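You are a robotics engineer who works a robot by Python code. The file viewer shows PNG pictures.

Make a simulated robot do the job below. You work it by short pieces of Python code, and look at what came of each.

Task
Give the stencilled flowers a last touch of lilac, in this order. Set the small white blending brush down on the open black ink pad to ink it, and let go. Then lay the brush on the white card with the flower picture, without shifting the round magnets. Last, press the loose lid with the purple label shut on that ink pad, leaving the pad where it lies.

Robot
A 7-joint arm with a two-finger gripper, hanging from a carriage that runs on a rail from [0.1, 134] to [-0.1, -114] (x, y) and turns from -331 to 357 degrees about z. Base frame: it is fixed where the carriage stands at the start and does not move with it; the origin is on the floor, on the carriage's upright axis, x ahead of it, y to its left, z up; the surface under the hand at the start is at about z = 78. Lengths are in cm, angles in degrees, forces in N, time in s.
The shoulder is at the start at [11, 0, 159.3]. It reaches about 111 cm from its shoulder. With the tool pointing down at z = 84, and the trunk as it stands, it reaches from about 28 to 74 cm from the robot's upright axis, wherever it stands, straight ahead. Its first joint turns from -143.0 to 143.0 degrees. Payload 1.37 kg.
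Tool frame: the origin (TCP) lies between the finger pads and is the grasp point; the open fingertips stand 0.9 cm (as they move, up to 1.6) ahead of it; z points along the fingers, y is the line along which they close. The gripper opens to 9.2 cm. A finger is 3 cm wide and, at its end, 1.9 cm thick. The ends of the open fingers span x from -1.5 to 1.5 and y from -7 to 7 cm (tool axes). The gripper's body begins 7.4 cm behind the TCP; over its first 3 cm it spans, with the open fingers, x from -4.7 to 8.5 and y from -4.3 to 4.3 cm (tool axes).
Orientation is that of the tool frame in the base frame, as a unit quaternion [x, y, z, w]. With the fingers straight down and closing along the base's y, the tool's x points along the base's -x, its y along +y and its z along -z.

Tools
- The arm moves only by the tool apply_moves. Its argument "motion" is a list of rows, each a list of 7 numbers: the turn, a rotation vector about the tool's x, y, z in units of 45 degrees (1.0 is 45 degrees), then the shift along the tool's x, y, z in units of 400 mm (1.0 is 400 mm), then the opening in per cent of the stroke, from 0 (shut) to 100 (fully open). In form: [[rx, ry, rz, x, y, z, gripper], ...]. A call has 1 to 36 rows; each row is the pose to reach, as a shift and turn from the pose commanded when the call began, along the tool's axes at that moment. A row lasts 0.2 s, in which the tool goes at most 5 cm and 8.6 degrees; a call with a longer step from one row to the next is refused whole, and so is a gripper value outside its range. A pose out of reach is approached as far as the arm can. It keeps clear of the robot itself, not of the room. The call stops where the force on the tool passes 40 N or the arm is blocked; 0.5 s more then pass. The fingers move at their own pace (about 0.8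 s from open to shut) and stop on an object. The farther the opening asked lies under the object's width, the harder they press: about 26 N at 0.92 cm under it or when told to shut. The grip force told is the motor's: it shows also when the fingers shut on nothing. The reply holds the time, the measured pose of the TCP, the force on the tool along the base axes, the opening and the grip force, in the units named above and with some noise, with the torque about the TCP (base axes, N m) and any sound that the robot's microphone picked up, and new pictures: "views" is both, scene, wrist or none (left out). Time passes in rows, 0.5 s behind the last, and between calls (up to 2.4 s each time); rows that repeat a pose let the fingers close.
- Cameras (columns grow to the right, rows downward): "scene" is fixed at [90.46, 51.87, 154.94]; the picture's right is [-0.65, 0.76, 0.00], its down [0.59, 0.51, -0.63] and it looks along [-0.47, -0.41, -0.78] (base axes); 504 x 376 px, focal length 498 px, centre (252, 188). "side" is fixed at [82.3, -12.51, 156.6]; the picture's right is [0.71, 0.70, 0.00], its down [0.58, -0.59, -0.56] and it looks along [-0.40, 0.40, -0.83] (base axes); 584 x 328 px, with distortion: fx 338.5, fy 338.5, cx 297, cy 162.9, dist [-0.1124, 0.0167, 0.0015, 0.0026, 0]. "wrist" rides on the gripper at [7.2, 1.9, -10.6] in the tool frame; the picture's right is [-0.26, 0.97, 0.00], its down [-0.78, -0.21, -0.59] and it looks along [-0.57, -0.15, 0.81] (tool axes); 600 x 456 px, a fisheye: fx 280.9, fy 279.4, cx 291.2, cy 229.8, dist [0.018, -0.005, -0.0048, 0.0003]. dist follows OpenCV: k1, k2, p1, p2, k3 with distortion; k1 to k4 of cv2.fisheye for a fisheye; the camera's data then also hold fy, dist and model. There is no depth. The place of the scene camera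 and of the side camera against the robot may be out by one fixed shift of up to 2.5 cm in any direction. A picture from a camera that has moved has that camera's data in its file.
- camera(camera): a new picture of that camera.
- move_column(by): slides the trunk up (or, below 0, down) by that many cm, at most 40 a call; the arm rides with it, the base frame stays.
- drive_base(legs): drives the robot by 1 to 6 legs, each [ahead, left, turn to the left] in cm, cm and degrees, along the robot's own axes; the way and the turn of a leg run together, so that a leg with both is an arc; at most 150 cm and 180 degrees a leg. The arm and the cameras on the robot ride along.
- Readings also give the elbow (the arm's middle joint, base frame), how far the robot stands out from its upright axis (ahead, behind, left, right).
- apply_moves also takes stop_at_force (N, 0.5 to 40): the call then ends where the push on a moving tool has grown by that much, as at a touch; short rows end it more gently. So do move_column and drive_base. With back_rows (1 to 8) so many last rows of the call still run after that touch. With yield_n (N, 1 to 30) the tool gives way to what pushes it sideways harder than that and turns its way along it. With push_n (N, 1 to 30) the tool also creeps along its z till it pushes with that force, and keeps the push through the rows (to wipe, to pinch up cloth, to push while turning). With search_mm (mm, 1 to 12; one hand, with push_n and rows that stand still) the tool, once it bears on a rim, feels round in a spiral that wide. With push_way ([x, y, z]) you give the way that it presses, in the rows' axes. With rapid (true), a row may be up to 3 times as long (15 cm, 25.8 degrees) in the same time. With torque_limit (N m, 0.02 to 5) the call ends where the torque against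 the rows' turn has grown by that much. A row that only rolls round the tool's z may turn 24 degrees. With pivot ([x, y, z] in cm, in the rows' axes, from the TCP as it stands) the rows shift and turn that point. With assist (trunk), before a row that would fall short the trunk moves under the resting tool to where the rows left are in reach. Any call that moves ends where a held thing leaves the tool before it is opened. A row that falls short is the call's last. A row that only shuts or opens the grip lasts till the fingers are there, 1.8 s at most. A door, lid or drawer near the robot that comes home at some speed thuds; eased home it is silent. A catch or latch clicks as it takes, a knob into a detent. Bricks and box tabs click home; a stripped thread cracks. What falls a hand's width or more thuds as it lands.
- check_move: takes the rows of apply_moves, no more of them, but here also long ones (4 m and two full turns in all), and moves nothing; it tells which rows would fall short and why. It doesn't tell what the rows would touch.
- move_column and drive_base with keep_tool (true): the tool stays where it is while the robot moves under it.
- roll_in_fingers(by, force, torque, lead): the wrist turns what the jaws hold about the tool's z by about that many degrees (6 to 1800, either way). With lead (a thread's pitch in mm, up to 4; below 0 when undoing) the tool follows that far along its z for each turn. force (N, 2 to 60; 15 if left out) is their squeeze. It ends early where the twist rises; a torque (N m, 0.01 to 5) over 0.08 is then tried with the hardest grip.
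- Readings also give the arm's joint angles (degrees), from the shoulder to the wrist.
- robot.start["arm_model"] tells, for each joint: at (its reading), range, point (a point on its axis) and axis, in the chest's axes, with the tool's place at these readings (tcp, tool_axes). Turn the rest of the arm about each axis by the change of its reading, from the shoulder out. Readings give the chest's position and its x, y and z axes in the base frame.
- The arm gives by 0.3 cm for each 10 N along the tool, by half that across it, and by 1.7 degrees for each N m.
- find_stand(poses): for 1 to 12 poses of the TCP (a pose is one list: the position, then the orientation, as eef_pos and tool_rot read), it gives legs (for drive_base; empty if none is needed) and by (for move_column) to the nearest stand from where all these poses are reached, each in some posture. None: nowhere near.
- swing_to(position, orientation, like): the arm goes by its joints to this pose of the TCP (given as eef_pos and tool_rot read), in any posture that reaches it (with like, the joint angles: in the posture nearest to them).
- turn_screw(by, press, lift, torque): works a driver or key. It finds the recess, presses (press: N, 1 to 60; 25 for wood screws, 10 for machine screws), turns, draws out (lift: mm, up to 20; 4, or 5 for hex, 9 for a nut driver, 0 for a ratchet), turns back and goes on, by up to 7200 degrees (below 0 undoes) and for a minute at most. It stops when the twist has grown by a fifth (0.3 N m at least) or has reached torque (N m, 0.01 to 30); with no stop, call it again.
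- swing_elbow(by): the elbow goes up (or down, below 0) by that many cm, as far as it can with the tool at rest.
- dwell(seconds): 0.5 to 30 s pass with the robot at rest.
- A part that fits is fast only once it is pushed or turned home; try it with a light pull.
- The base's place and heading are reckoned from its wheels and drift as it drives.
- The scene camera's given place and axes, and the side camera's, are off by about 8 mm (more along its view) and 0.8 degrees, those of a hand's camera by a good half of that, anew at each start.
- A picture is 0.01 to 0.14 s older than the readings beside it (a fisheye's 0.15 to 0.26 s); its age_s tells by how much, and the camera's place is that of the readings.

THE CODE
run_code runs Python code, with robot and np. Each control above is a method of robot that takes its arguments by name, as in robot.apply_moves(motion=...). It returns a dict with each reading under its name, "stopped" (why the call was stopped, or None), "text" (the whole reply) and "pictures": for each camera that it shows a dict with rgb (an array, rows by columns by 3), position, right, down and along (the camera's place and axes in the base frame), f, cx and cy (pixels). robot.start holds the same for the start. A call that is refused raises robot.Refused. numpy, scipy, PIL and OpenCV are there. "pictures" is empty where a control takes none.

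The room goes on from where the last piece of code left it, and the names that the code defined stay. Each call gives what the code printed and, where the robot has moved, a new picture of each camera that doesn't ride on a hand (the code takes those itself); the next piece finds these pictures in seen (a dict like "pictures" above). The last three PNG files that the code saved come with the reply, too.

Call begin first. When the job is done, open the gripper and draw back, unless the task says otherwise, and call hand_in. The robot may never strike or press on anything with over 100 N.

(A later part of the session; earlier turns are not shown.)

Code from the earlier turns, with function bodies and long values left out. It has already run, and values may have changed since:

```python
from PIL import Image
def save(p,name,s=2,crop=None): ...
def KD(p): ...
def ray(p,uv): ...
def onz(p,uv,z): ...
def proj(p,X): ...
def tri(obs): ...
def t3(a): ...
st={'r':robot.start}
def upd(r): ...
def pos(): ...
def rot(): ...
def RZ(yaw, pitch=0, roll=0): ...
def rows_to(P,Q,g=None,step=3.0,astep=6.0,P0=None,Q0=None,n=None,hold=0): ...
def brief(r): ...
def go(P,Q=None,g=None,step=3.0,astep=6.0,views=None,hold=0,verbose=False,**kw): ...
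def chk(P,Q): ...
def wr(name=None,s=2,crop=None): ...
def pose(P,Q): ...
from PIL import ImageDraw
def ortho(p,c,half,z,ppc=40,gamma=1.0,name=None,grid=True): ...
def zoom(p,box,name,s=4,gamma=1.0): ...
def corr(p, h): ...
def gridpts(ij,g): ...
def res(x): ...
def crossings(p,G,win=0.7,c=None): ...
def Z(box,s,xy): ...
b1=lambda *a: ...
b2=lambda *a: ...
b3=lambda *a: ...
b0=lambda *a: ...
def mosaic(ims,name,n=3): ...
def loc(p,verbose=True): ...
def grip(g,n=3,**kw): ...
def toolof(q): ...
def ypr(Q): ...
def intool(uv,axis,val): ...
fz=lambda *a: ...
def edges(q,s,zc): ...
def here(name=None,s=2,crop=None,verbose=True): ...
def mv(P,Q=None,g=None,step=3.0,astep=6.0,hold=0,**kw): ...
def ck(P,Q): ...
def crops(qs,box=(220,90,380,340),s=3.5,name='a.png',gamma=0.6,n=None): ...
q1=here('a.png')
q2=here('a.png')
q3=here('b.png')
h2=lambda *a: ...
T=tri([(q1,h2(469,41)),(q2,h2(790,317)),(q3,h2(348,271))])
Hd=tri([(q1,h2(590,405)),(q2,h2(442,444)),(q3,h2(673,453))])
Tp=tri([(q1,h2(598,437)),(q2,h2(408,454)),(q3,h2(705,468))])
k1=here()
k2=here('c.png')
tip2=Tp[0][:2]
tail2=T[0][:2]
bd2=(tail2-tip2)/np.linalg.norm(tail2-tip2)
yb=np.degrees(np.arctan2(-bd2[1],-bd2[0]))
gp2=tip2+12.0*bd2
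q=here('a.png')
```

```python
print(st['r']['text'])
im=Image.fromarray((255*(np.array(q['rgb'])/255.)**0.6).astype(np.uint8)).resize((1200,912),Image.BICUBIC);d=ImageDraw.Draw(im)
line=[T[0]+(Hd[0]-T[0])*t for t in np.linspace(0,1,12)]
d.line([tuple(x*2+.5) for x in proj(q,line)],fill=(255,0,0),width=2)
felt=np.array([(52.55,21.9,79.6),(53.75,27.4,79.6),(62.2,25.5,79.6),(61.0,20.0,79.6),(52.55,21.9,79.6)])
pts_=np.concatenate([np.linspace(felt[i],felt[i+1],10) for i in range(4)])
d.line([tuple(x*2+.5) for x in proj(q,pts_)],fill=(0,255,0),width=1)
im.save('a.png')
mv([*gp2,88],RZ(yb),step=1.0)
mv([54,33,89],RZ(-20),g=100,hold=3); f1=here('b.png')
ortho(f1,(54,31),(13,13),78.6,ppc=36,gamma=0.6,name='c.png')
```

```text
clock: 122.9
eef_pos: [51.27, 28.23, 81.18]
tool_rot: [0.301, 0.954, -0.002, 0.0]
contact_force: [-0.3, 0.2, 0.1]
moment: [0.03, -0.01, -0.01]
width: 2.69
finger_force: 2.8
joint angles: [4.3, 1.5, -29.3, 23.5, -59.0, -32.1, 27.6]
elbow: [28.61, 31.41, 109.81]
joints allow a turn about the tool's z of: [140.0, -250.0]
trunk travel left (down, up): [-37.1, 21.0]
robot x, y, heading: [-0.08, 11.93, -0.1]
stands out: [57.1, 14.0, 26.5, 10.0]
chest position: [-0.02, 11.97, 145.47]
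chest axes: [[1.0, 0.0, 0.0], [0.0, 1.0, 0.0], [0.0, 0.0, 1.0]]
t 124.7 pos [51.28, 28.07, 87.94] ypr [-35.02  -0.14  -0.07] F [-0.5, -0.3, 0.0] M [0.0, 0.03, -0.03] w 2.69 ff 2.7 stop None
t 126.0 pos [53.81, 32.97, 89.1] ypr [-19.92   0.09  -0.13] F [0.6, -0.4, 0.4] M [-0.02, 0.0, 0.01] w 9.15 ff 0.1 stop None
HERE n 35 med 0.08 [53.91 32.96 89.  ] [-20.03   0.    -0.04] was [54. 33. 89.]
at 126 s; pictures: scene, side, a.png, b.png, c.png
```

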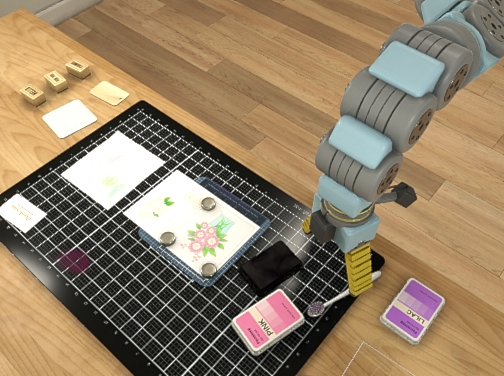

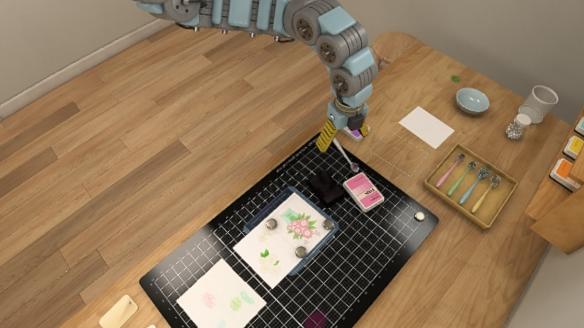

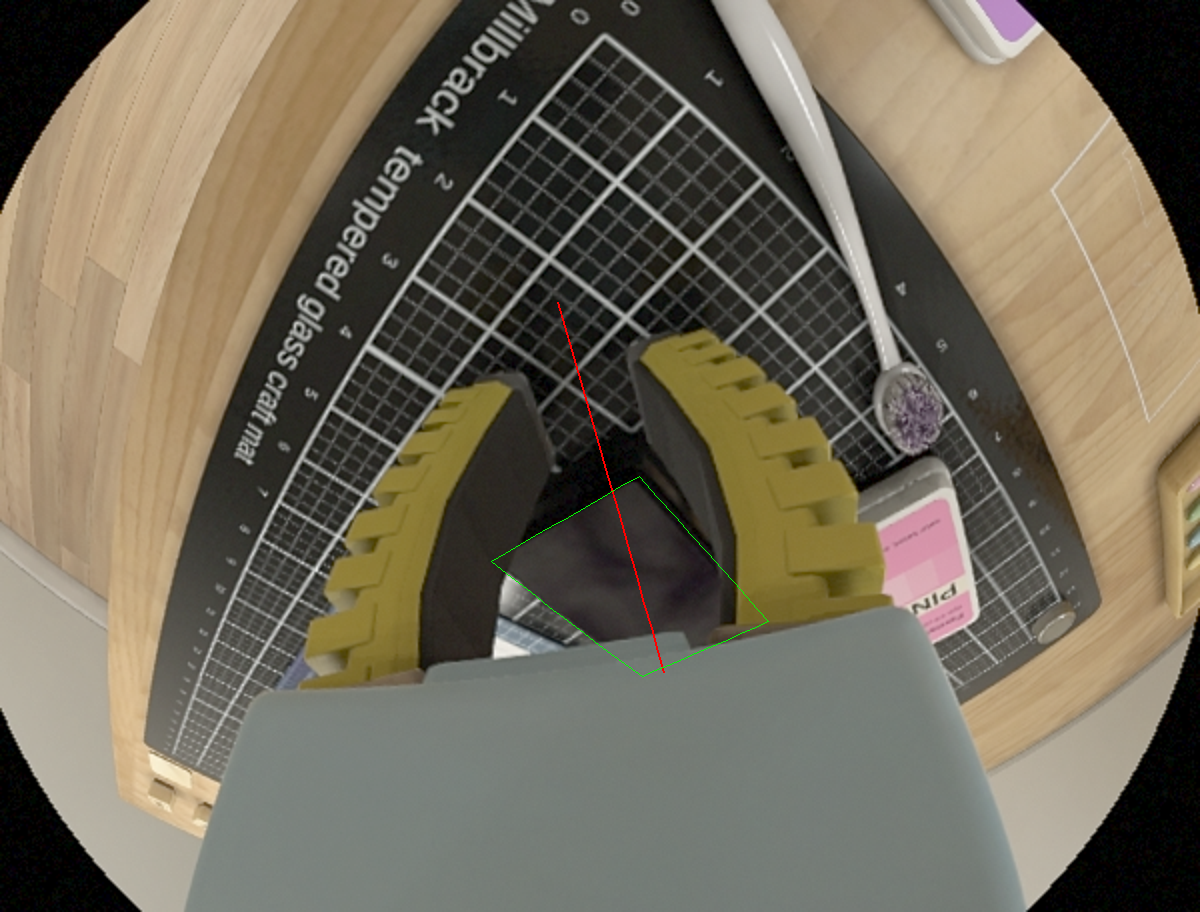

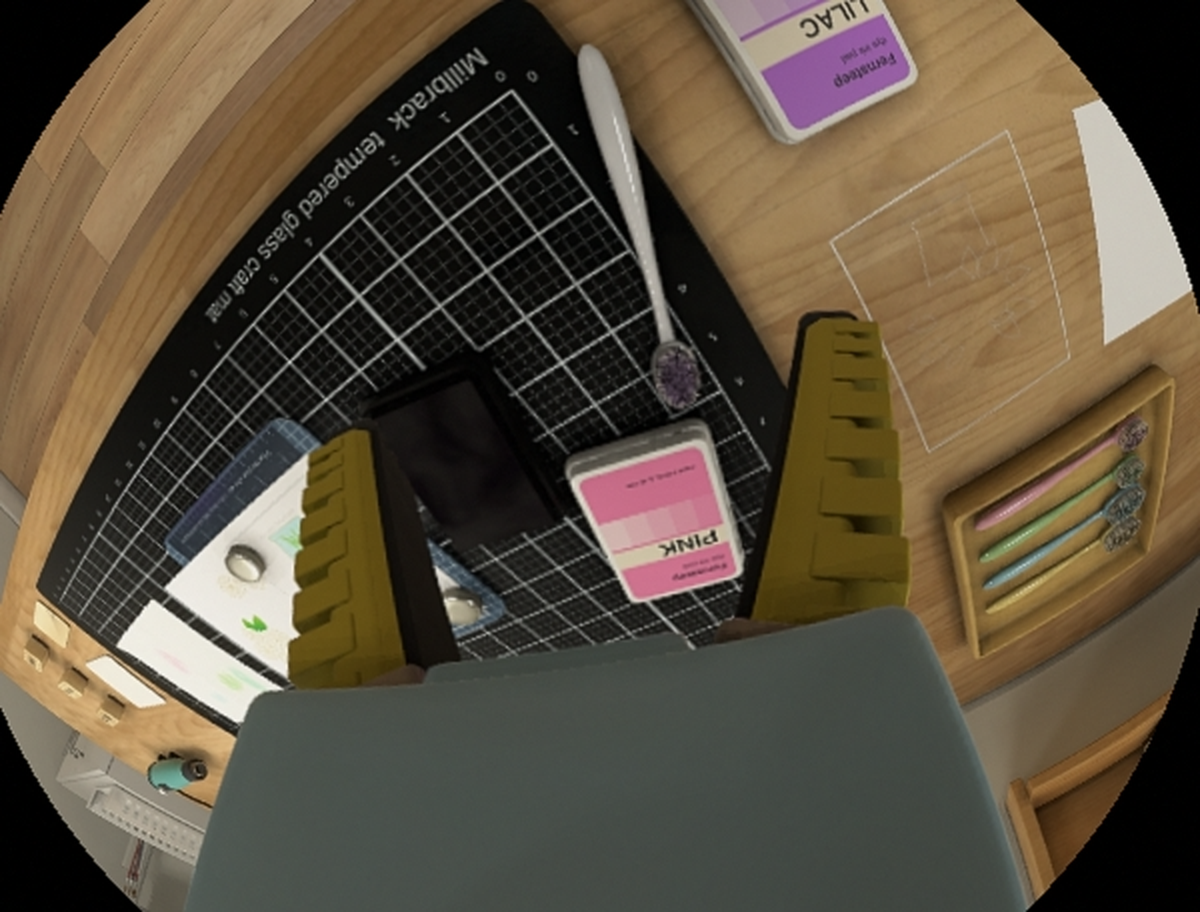

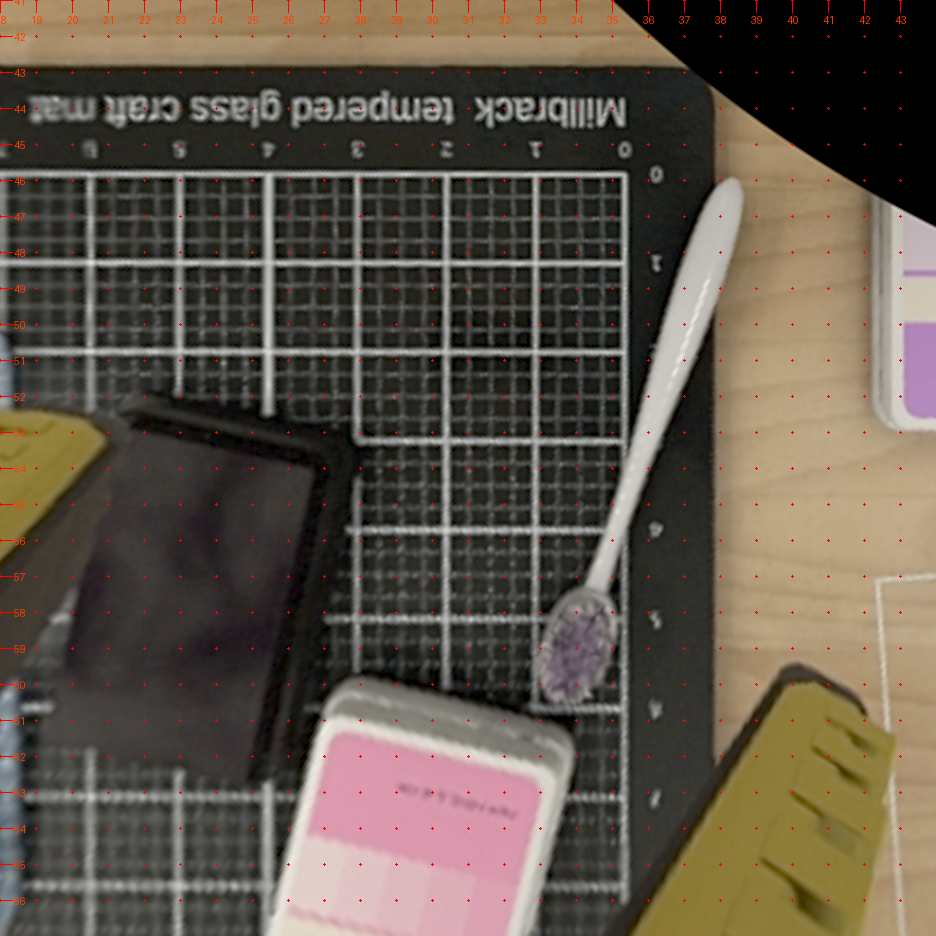

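```python
mv([51,34,87],RZ(60),astep=8,hold=2); f2=here('a.png')
mv([53,36,85],RZ(-10),astep=8,hold=2); f3=here('b.png')
```

```text
t 128.7 pos [50.93, 34.09, 87.05] ypr [60.51  0.14  0.21] F [-0.3, -0.1, -0.3] M [0.01, 0.0, 0.01] w 9.15 ff 0.0 stop None
HERE n 30 med 0.09 [51.02 34.05 86.96] [59.82 -0.08  0.34] was [51. 34. 87.]
t 131.1 pos [52.95, 36.06, 85.14] ypr [-9.52 -0.23  0.02] F [0.2, 0.3, -0.9] M [-0.03, 0.02, -0.01] w 9.15 ff 0.1 stop None
HERE n 22 med 0.06 [52.99 36.05 85.04] [-9.74 -0.42  0.03] was [53. 36. 85.]
at 131 s; pictures: scene, side, a.png, b.png
```

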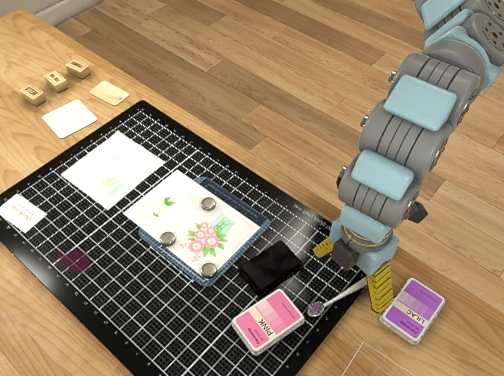

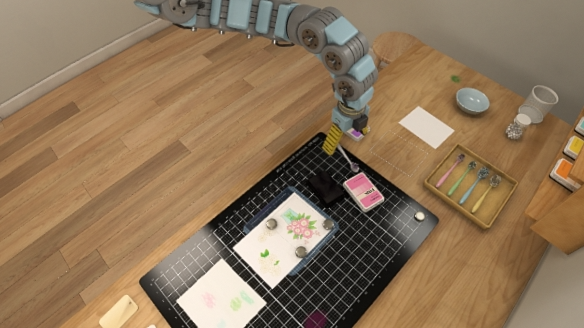

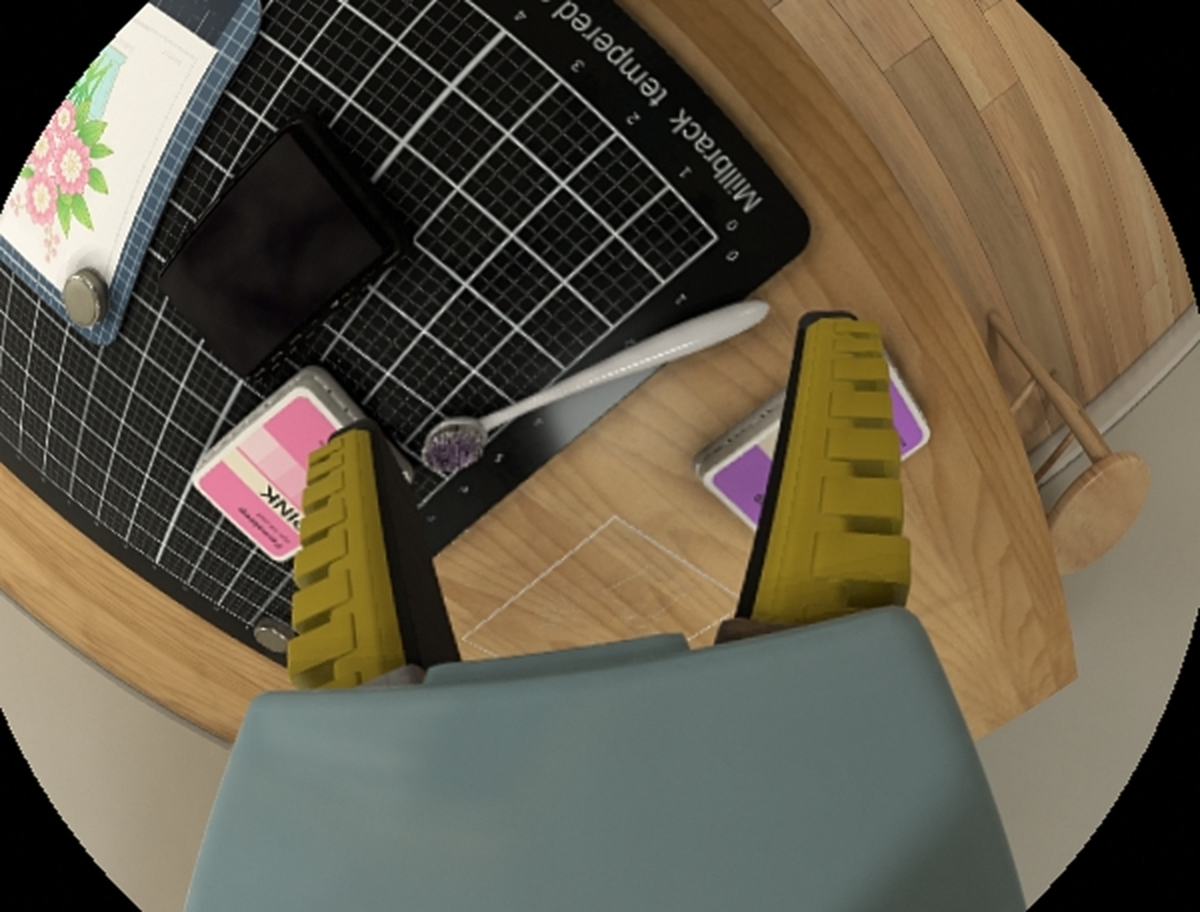

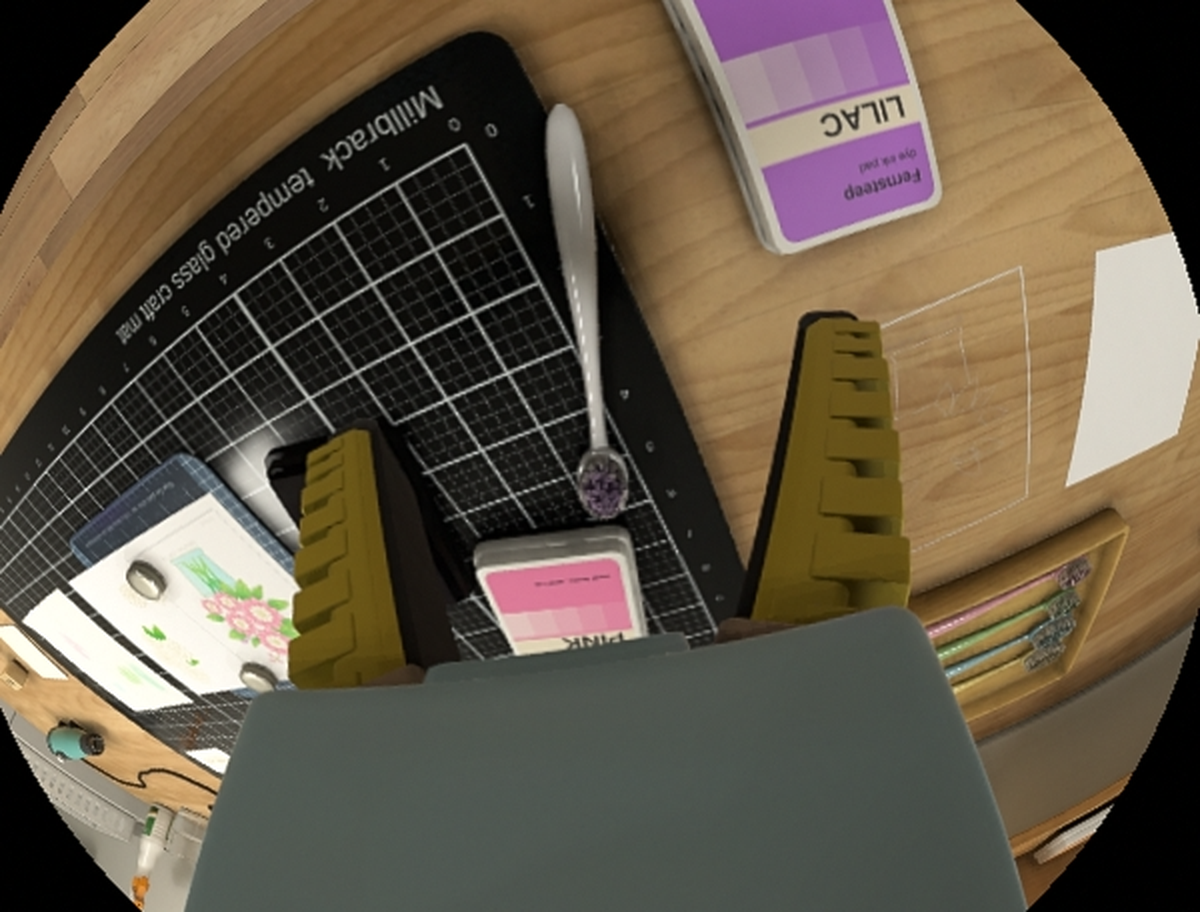

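```python
T=tri([(f1,h2(588,45)),(f2,h2(769,307)),(f3,h2(561,104))]);print('tail',T)
N=tri([(f1,h2(670,343)),(f2,h2(483,425)),(f3,h2(600,450))]);print('neck',N)
B=tri([(f1,h2(680,379)),(f2,h2(452,453)),(f3,h2(603,492))]);print('bristle top',B)
tail=T[0][:2];bd=(tail-N[0][:2]);print(np.linalg.norm(bd));bd/=np.linalg.norm(bd);tip=tail-14.93*bd;bn=np.array([-bd[1],bd[0]])
yb=np.degrees(np.arctan2(-bd[1],-bd[0]));print(tip,yb)
def profile(qs,ss,zc=78.6):
    for s in ss:
        A=[];Bv=[];out=[]
        for q_ in qs:
            a,b=edges(q_,s,zc); o=q_['position']; on=(o[:2]-tip)@bn; oz=o[2]-zc
            m=(a+b)/2; sl=(on-m)/oz
            A.append([1,-sl]);Bv.append(m); out.append(round(float((b-a)/np.hypot(1,sl)),2))
        x=np.linalg.lstsq(np.array(A),np.array(Bv),rcond=None)[0]
        print(s,'lat',x[0].round(2),'z',(zc+x[1]).round(2),out)
profile([f1,f2,f3],[4,5,6,7,8,9,10,11])
for t in [0]:
    mosaic([ortho(k,(53,36),(8.5,4),78.5,ppc=55,gamma=0.7) for k in (f1,f2,f3)],'a.png')
```

```text
tail (array([45.99, 38.44, 78.63]), [array([-0.5, -0.4]), array([-0.5,  0.3]), array([ 0.2, -0. ])])
neck (array([57.53, 34.52, 78.41]), [array([-0.6, -0.3]), array([-0.7,  0.9]), array([ 0.1, -0.7])])
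bristle top (array([58.72, 34.13, 79.47]), [array([-0.6,  0.3]), array([0.2, 0.1]), array([ 0.6, -0.1])])
12.191024515809547
[60.13 33.64] -18.745526180822246
4 lat 0.04 z 78.43 [0.58, 0.61, 0.54]
5 lat 0.03 z 78.33 [0.56, 0.54, 0.56]
6 lat 0.04 z 79.67 [0.6, 1.94, 0.6]
7 lat 0.04 z 79.69 [0.7, 1.9, 0.68]
8 lat 0.05 z 79.51 [0.8, 1.78, 0.78]
9 lat 0.05 z 79.12 [0.96, 1.45, 0.94]
10 lat 0.05 z 78.72 [1.06, 1.17, 1.1]
11 lat 0.05 z 78.56 [1.16, 1.14, 1.2]
at 131 s; pictures: a.png
```

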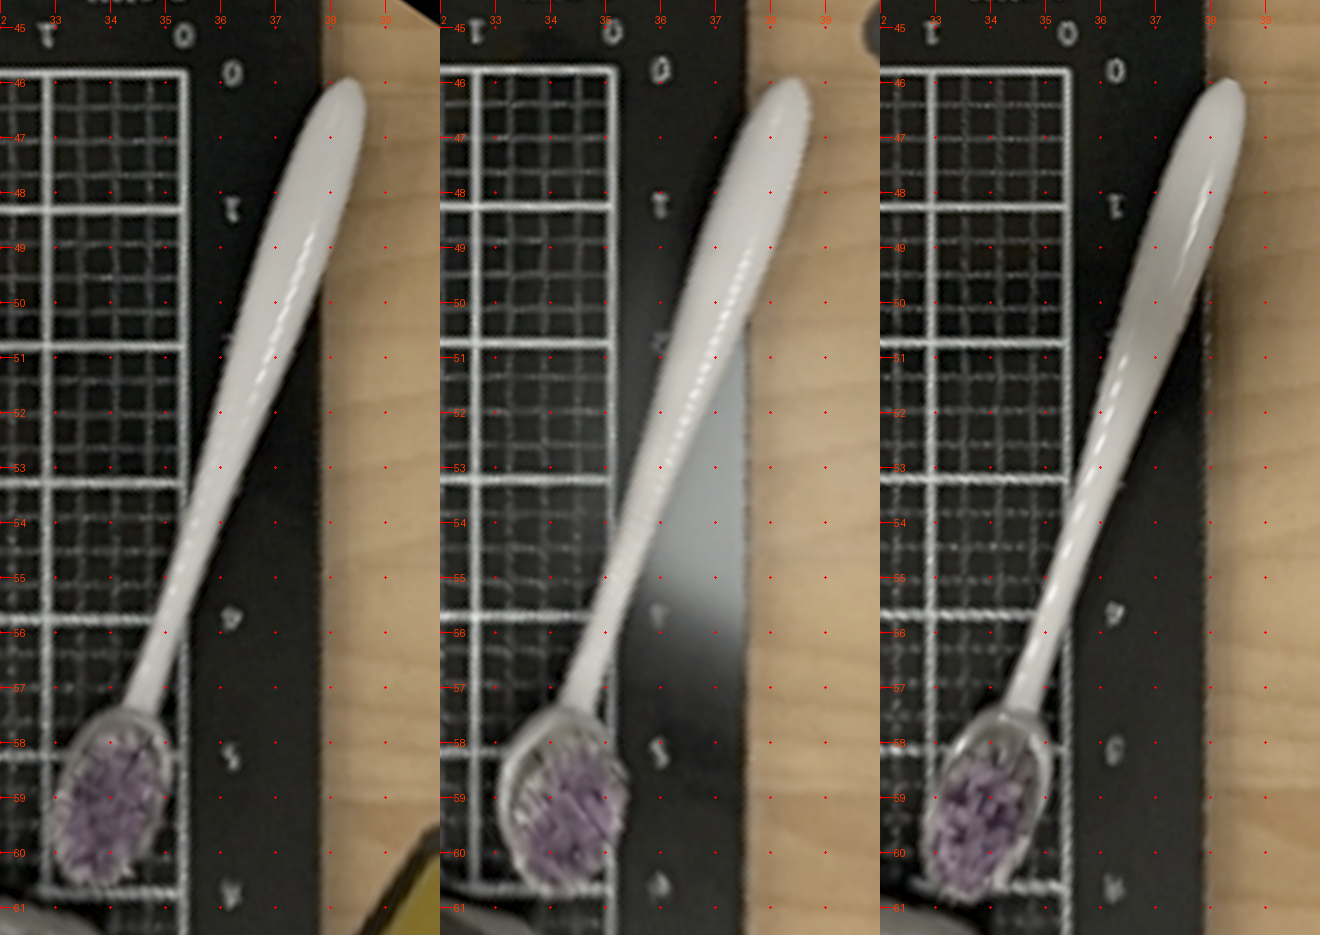

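```python
gp3=tip+11.5*bd+0.05*bn;print(gp3)
mv([*gp3,84],RZ(yb),g=33,hold=3); a1=here()
mv([*gp3,81.6],RZ(yb),step=0.6,hold=1); a2=here()
crops([a1,a2],box=(200,60,400,340),s=3)
```

```text
[49.22 37.29]
t 132.2 pos [49.36, 37.25, 84.2] ypr [-18.76   0.21  -0.15] F [-0.6, 0.1, 0.5] M [-0.02, -0.01, 0.02] w 3.12 ff 2.3 stop None
few crossings 7
cam-based [49.28 37.11 84.  ] [-18.88   0.12  -0.15]
t 133.8 pos [49.23, 37.28, 81.68] ypr [-18.64   0.21  -0.15] F [0.2, 1.0, -0.3] M [-0.01, -0.02, -0.02] w 3.12 ff 3.0 stop None
few crossings 6
cam-based [49.26 37.34 81.64] [-18.75   0.09  -0.08]
at 134 s; pictures: scene, side, a.png
```

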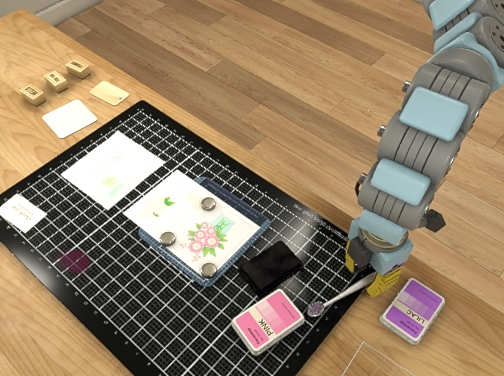

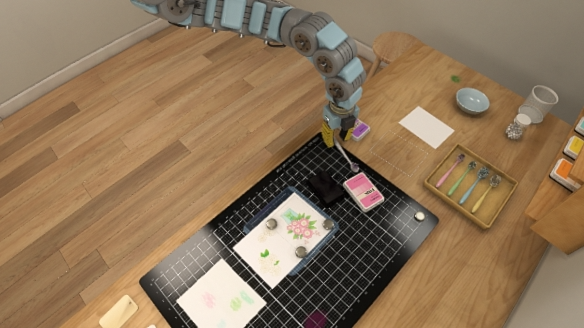

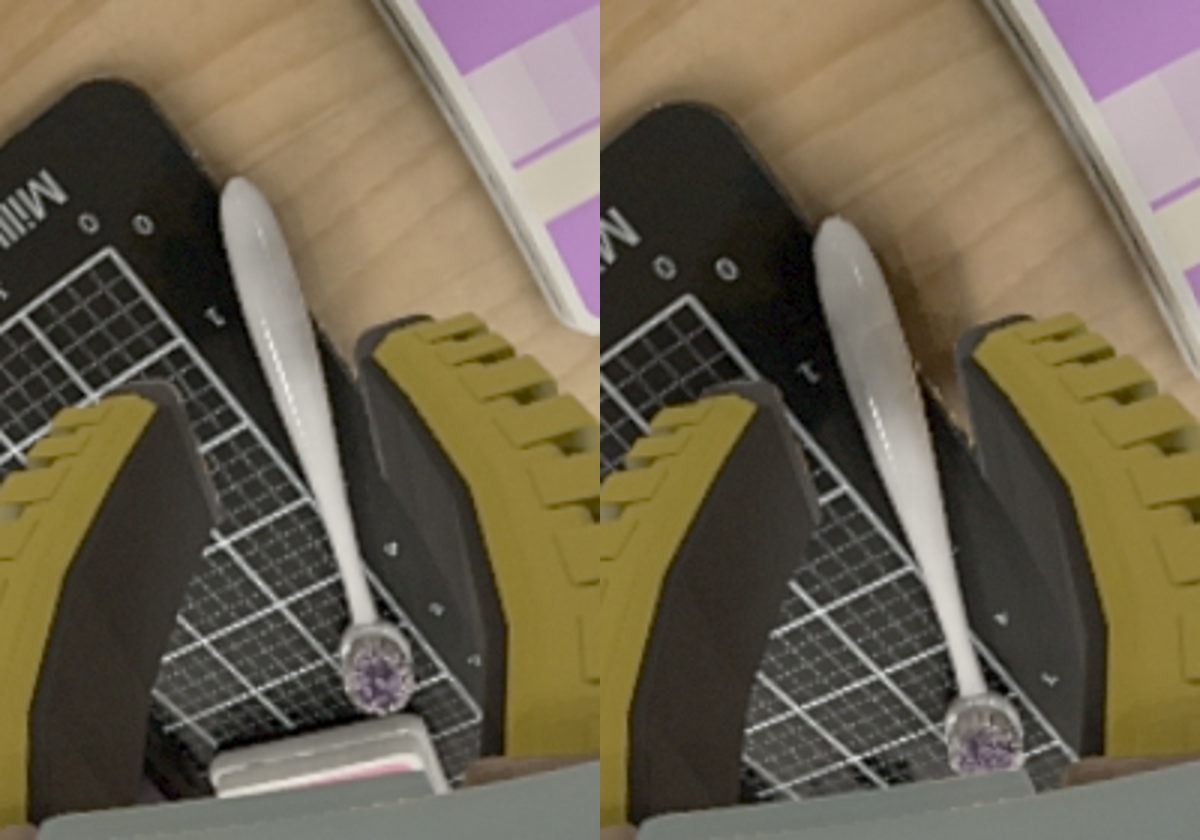

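```python
mv([*gp3,80.5],RZ(yb),step=0.3,g=24,hold=1)
mv([*gp3,80.3],RZ(yb),step=0.1,g=17,hold=2)
mv([*gp3,79.7],RZ(yb),step=0.08,stop_at_force=3)
a3=here()
r=upd(robot.apply_moves(motion=[[0,0,0,0,0,0,g] for g in (13.,9.,5.,1.,1.,1.)]));brief(r);st['g']=1
a4=here()
mv(st['P']+[0,0,1.5],step=0.3,hold=1)
a5=here()
crops([a3,a4,a5],box=(220,90,380,340),s=3.5)
```

```text
t 134.8 pos [49.22, 37.24, 80.55] ypr [-18.64   0.09  -0.13] F [-0.9, -0.2, -0.5] M [-0.02, 0.0, 0.04] w 2.35 ff 2.9 stop None
t 136.2 pos [49.18, 37.3, 80.41] ypr [-18.64   0.09  -0.13] F [0.3, 0.1, 0.1] M [0.01, -0.01, 0.0] w 1.68 ff 3.2 stop None
t 138.0 pos [49.09, 37.25, 80.14] ypr [-18.64   0.09  -0.13] F [0.0, -0.3, 0.5] M [-0.03, 0.02, -0.01] w 1.68 ff 2.6 stop stopped in row 6: the force on the tool changed by as much as was asked; the commanded pose now lies on the row's line, as far along as the tool got
few crossings 5
cam-based [49.22 37.27 79.97] [-18.86   0.07  -0.13]
t 144.3 pos [49.09, 37.25, 80.16] ypr [-18.64   0.09  -0.13] F [0.1, -0.1, 0.8] M [-0.05, 0.02, -0.03] w 0.82 ff 9.0 stop None
few crossings 5
cam-based [49.23 37.27 79.97] [-18.86   0.08  -0.14]
t 145.7 pos [49.21, 37.35, 81.59] ypr [-18.64   0.21  -0.15] F [0.3, -0.9, -0.2] M [0.03, 0.02, 0.05] w 0.82 ff 8.3 stop None
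few crossings 6
cam-based [49.42 37.27 81.49] [-18.73   0.1   -0.16]
at 146 s; pictures: scene, side, a.png
```

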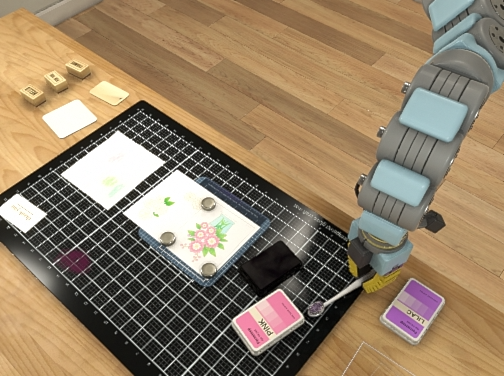

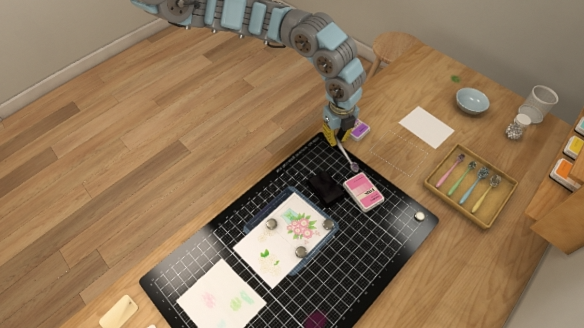

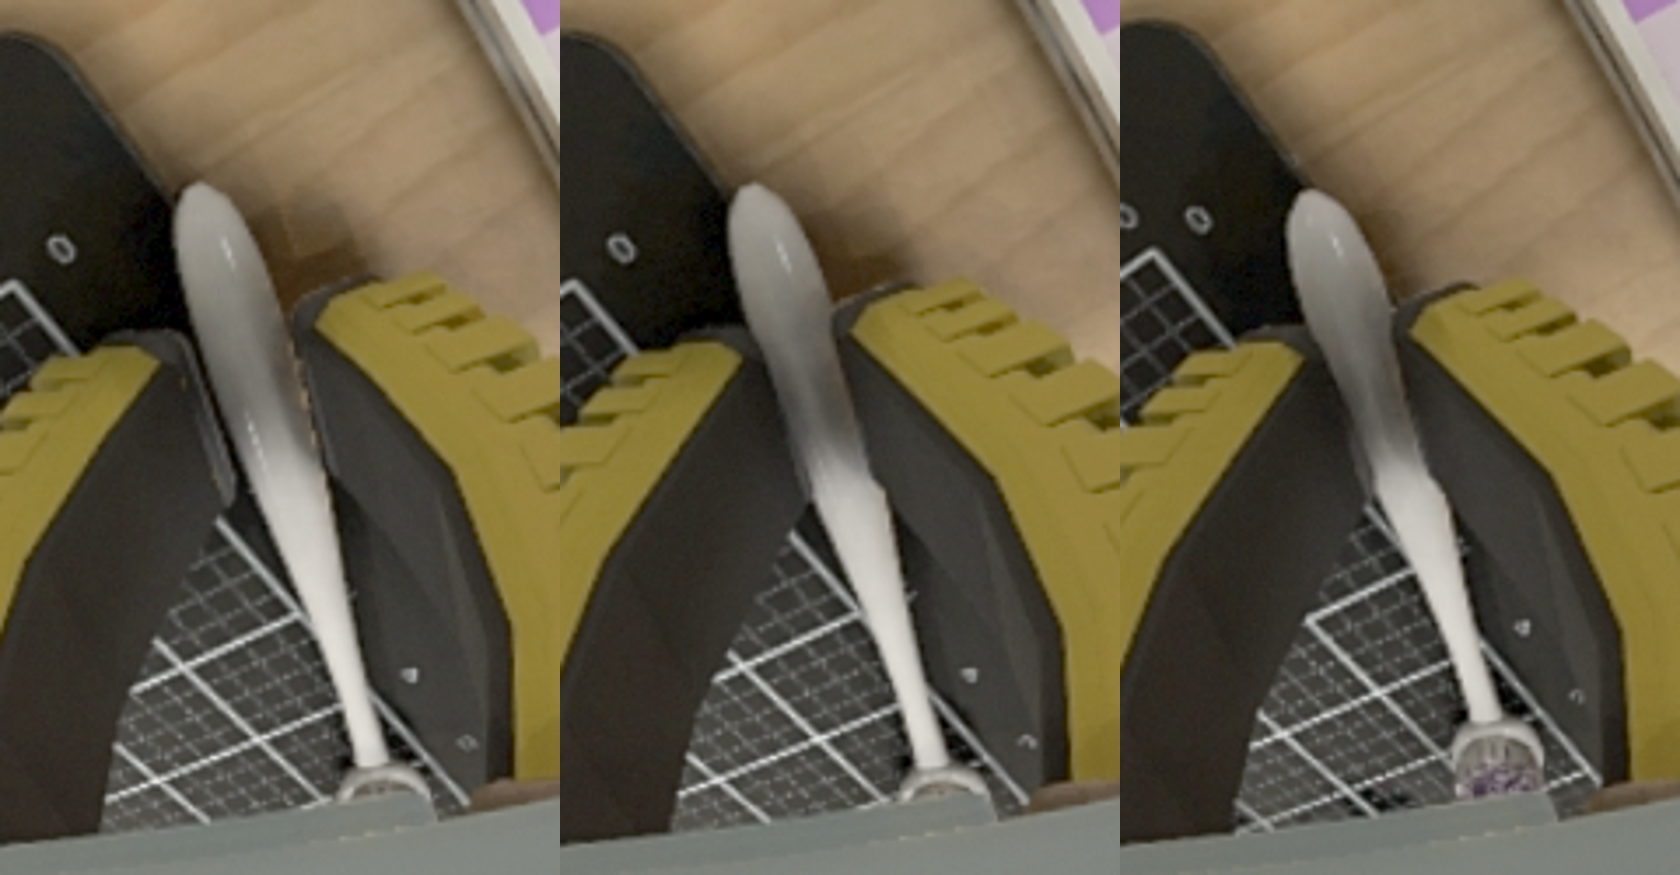

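```python
mv([47.8,34.7,81.2],RZ(0),step=0.4,astep=2,hold=1)
a6=here()
mv([47.8,34.7,80.25],RZ(0),step=0.15,hold=1)
r=upd(robot.apply_moves(motion=[[0,0,0,0,0,0,g] for g in (8.,12.,16.,20.,24.,28.,28.)]));brief(r);st['g']=28
a7=here()
mv([47.8,34.7,83.5],RZ(0),step=0.6,hold=1)
a8=here()
crops([a6,a7,a8],box=(220,90,380,340),s=3.5)
```

```text
t 147.0 pos [48.78, 36.2, 81.66] ypr [-12.17   0.13   0.1 ] F [-0.9, -0.4, -0.7] M [-0.01, -0.01, 0.0] w 0.0 ff 15.7 stop stopped in row 5: the held thing left the tool; the commanded pose is now the measured one
few crossings 9
cam-based [48.89 36.36 81.54] [-12.24   0.02   0.05]
t 150.5 pos [48.17, 35.05, 80.63] ypr [-0.23 -0.34  0.34] F [3.7, 4.9, 12.2] M [0.25, -0.01, -0.08] w 0.0 ff 13.3 stop None
t 154.2 pos [48.17, 34.8, 80.82] ypr [-0.35 -0.57  1.03] F [1.6, -1.5, 5.7] M [0.11, -0.04, -0.03] w 2.67 ff 1.7 stop None
few crossings 9
cam-based [48.27 34.84 80.73] [-0.53 -0.59  0.98]
t 156.0 pos [47.73, 34.81, 83.29] ypr [0.34 0.   0.  ] F [0.0, 0.1, -0.7] M [-0.01, 0.0, -0.01] w 2.67 ff 2.9 stop None
HERE n 13 med 0.12 [47.79 34.82 83.2 ] [ 0.11 -0.16 -0.01] was [47.8 34.7 83.5]
at 156 s; pictures: scene, side, a.png
```

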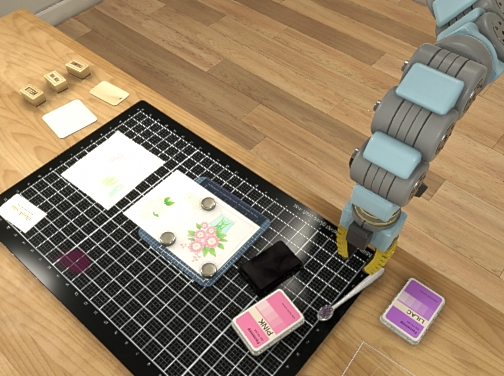

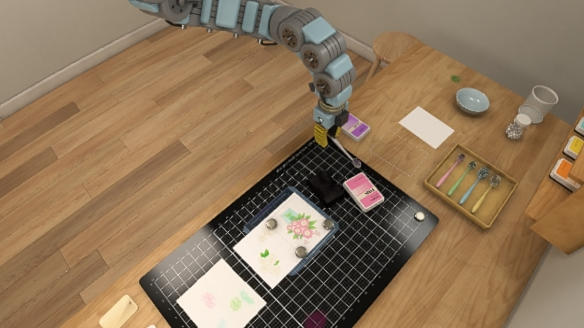

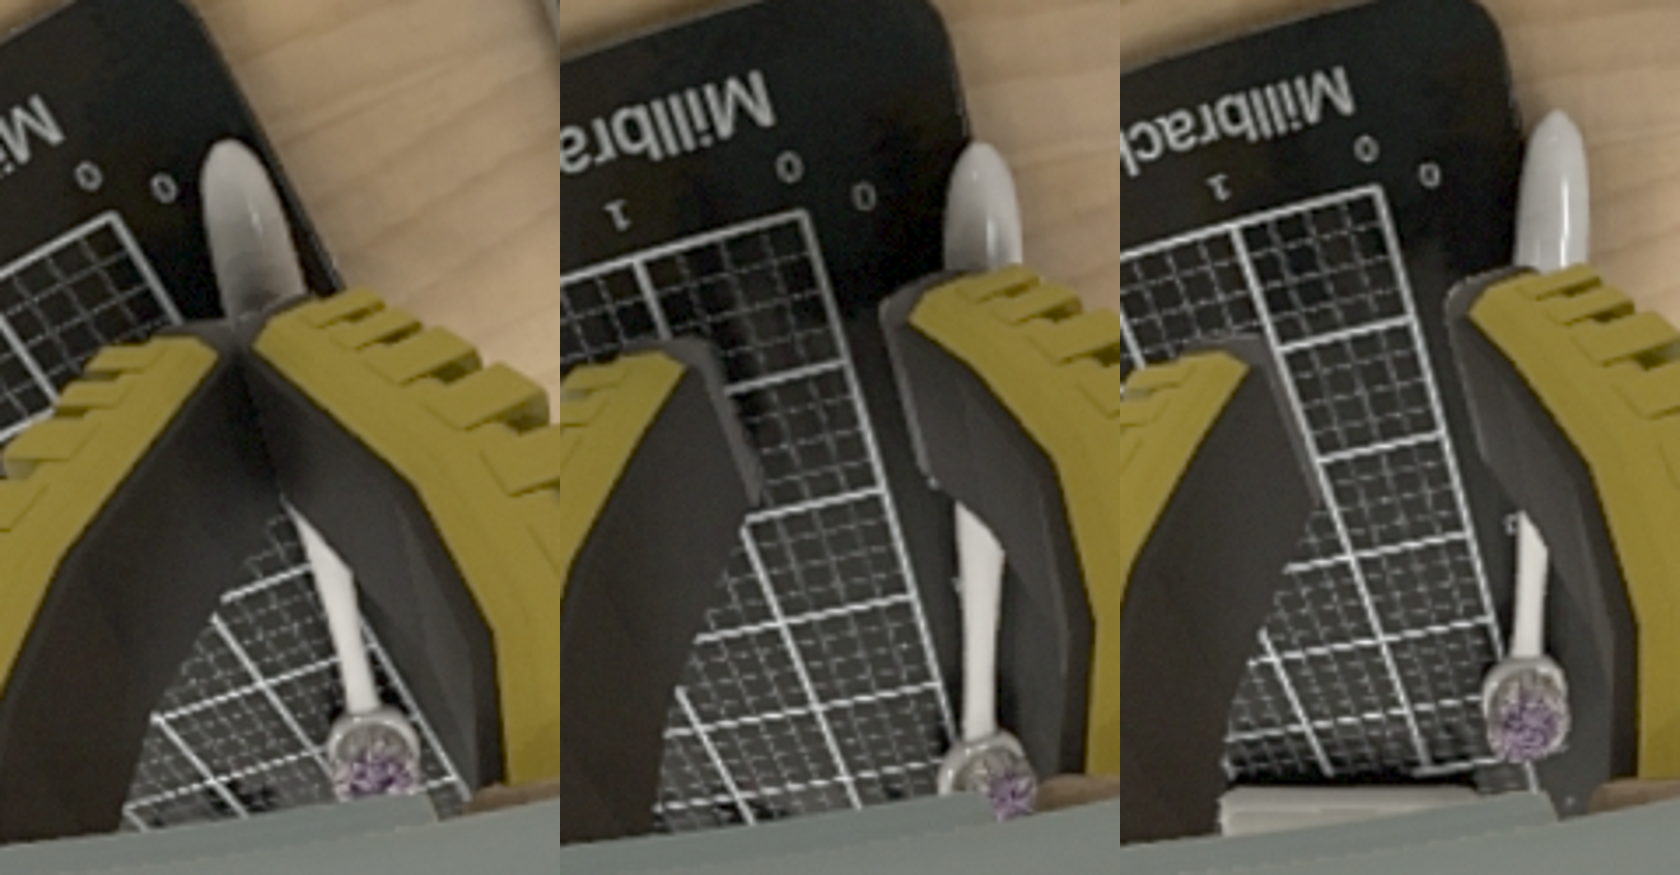

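```python
_mv=mv
def mv(*a,**kw):
    r=_mv(*a,**kw)
    if r['stopped'] and 'changed by as much' not in r['stopped']: raise RuntimeError(r['text'])
    return r
mv([53,34,86],RZ(-10),g=100,hold=3); f1=here('a.png')
mv([51,32,86],RZ(70),astep=8,hold=2); f2=here('b.png')
mosaic([ortho(k,(54,34),(10,6),78.5,ppc=45,gamma=0.7) for k in (f1,f2)],'c.png',2)
```

```text
t 157.0 pos [53.1, 34.02, 86.24] ypr [-10.21   0.22  -0.13] F [0.0, -0.5, -0.3] M [-0.01, -0.01, -0.01] w 9.19 ff 0.1 stop None
HERE n 30 med 0.08 [53.07 33.91 86.06] [-10.45   0.1   -0.12] was [53. 34. 86.]
t 159.9 pos [50.9, 32.09, 86.12] ypr [70.37 -0.48  0.08] F [-0.4, -1.1, -0.5] M [-0.02, 0.03, 0.01] w 9.19 ff 0.1 stop None
HERE n 30 med 0.08 [51.   32.07 86.02] [70.19 -0.44  0.28] was [51. 32. 86.]
at 160 s; pictures: scene, side, a.png, b.png, c.png
```

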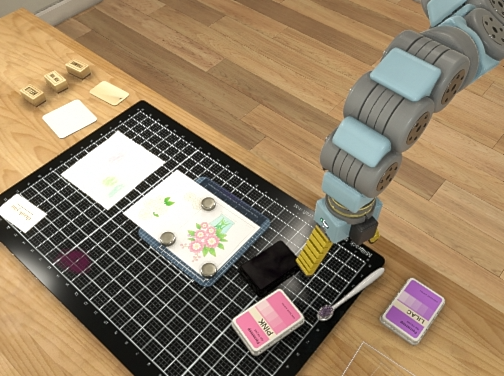

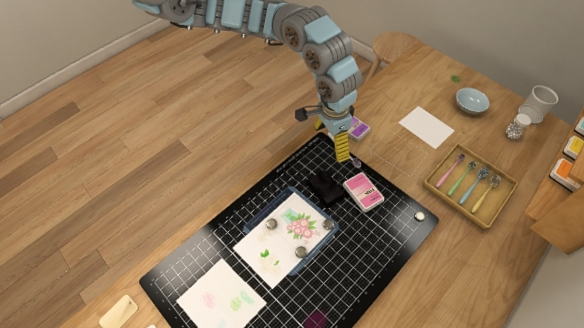

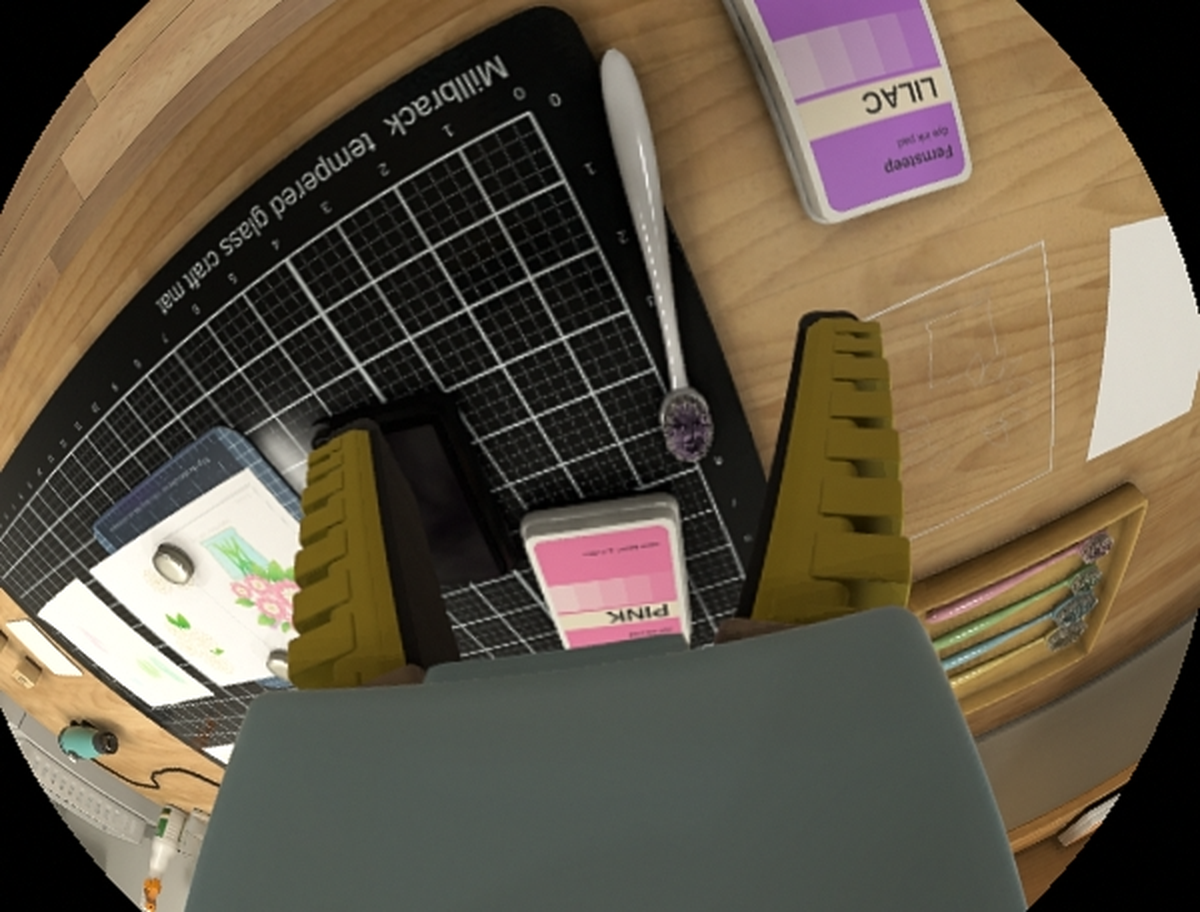

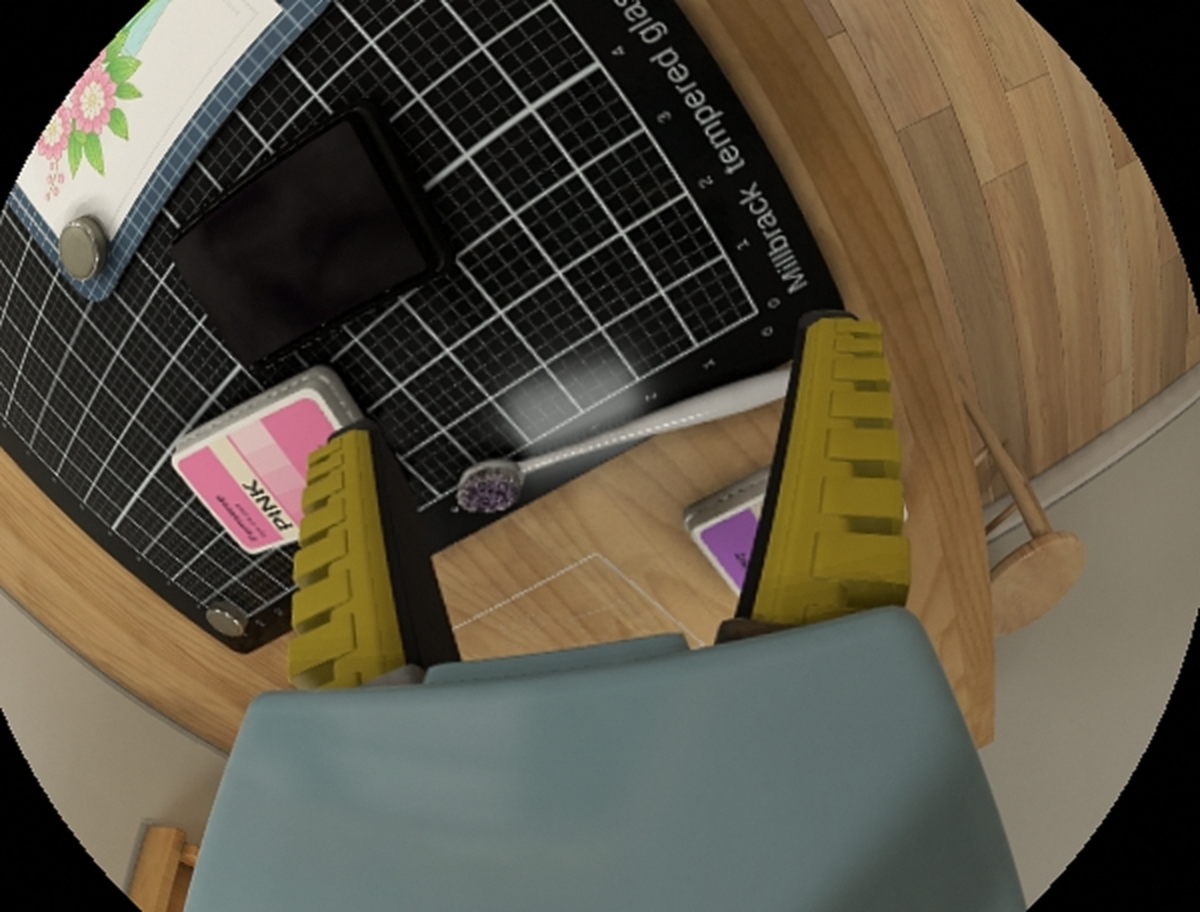

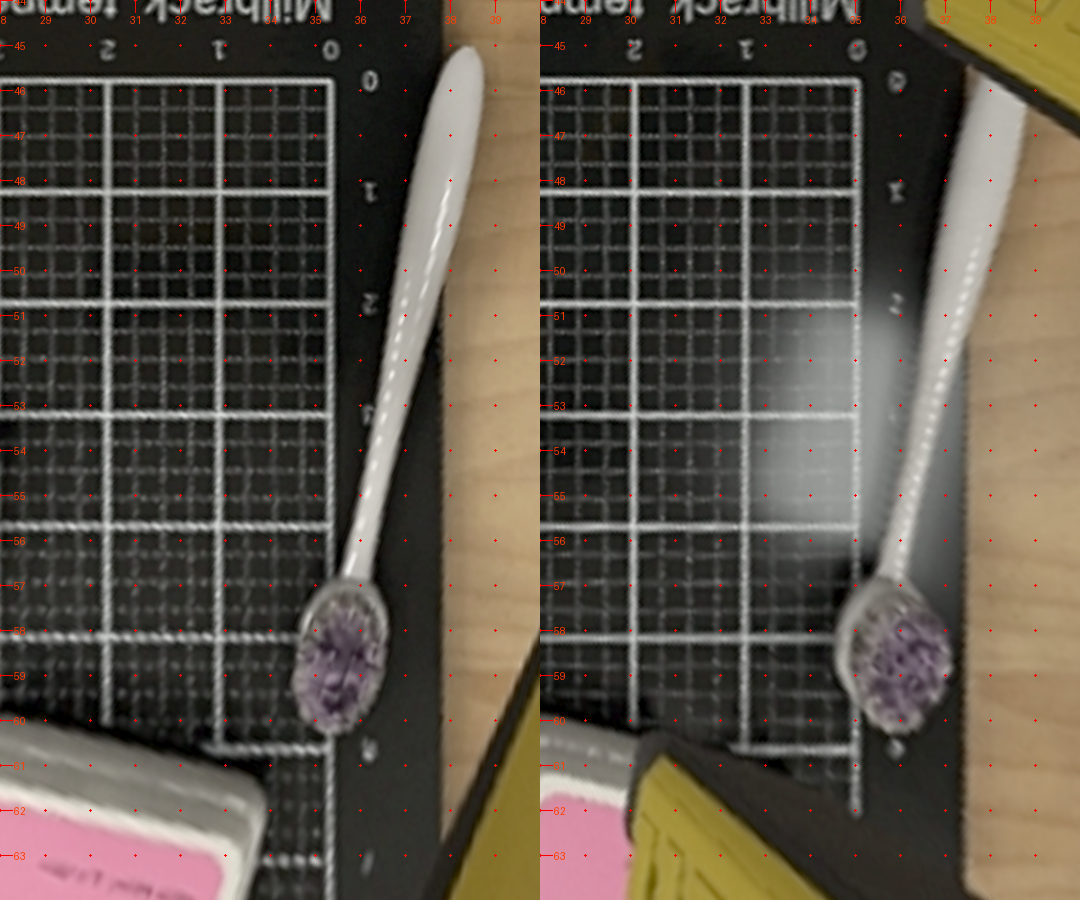

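```python
tail=np.array([45.07,38.42]);bd=tail-np.array([56.8,35.9]);bd/=np.linalg.norm(bd);tip=tail-14.93*bd;bn=np.array([-bd[1],bd[0]])
yb=np.degrees(np.arctan2(-bd[1],-bd[0]));gp3=tip+11.3*bd;print(gp3,yb)
mv([*(gp3+[1,-2]),85],RZ(yb),astep=8,g=33,hold=1); here()
mv([*gp3,81.6],RZ(yb),step=0.8,hold=1); a2=here()
mv([*gp3,80.6],RZ(yb),step=0.3,g=22,hold=2); 
mv([*gp3,79.7],RZ(yb),step=0.08,stop_at_force=3);a3=here()
crops([a2,a3],box=(200,60,400,340),s=3)
```

```text
[48.62 37.66] -12.124775820080867
t 162.6 pos [49.47, 35.52, 84.98] ypr [-12.06   0.05  -0.58] F [-0.9, 0.3, -0.5] M [0.0, 0.02, -0.02] w 3.18 ff 2.7 stop None
HERE n 14 med 0.09 [49.59 35.59 84.95] [-12.09   0.04  -0.44] was [49.62 35.66 85.  ]
t 164.4 pos [48.69, 37.78, 81.64] ypr [-11.93  -0.24  -0.09] F [-0.1, 0.9, -1.2] M [-0.01, 0.01, -0.01] w 3.18 ff 2.7 stop None
few crossings 6
cam-based [48.64 37.76 81.64] [-12.1   -0.19  -0.16]
t 165.6 pos [48.6, 37.65, 80.65] ypr [-11.93  -0.24  -0.09] F [-0.8, 0.3, 0.7] M [0.01, 0.0, -0.01] w 2.15 ff 2.9 stop None
t 168.2 pos [48.56, 37.58, 80.24] ypr [-11.93  -0.24  -0.09] F [0.2, 0.0, 0.1] M [0.0, 0.05, 0.02] w 2.19 ff 2.6 stop stopped in row 10: the force on the tool changed by as much as was asked; the commanded pose now lies on the row's line, as far along as the tool got
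few crossings 4
cam-based [48.62 37.53 80.07] [-12.15  -0.21  -0.13]
at 168 s; pictures: scene, side, a.png
```

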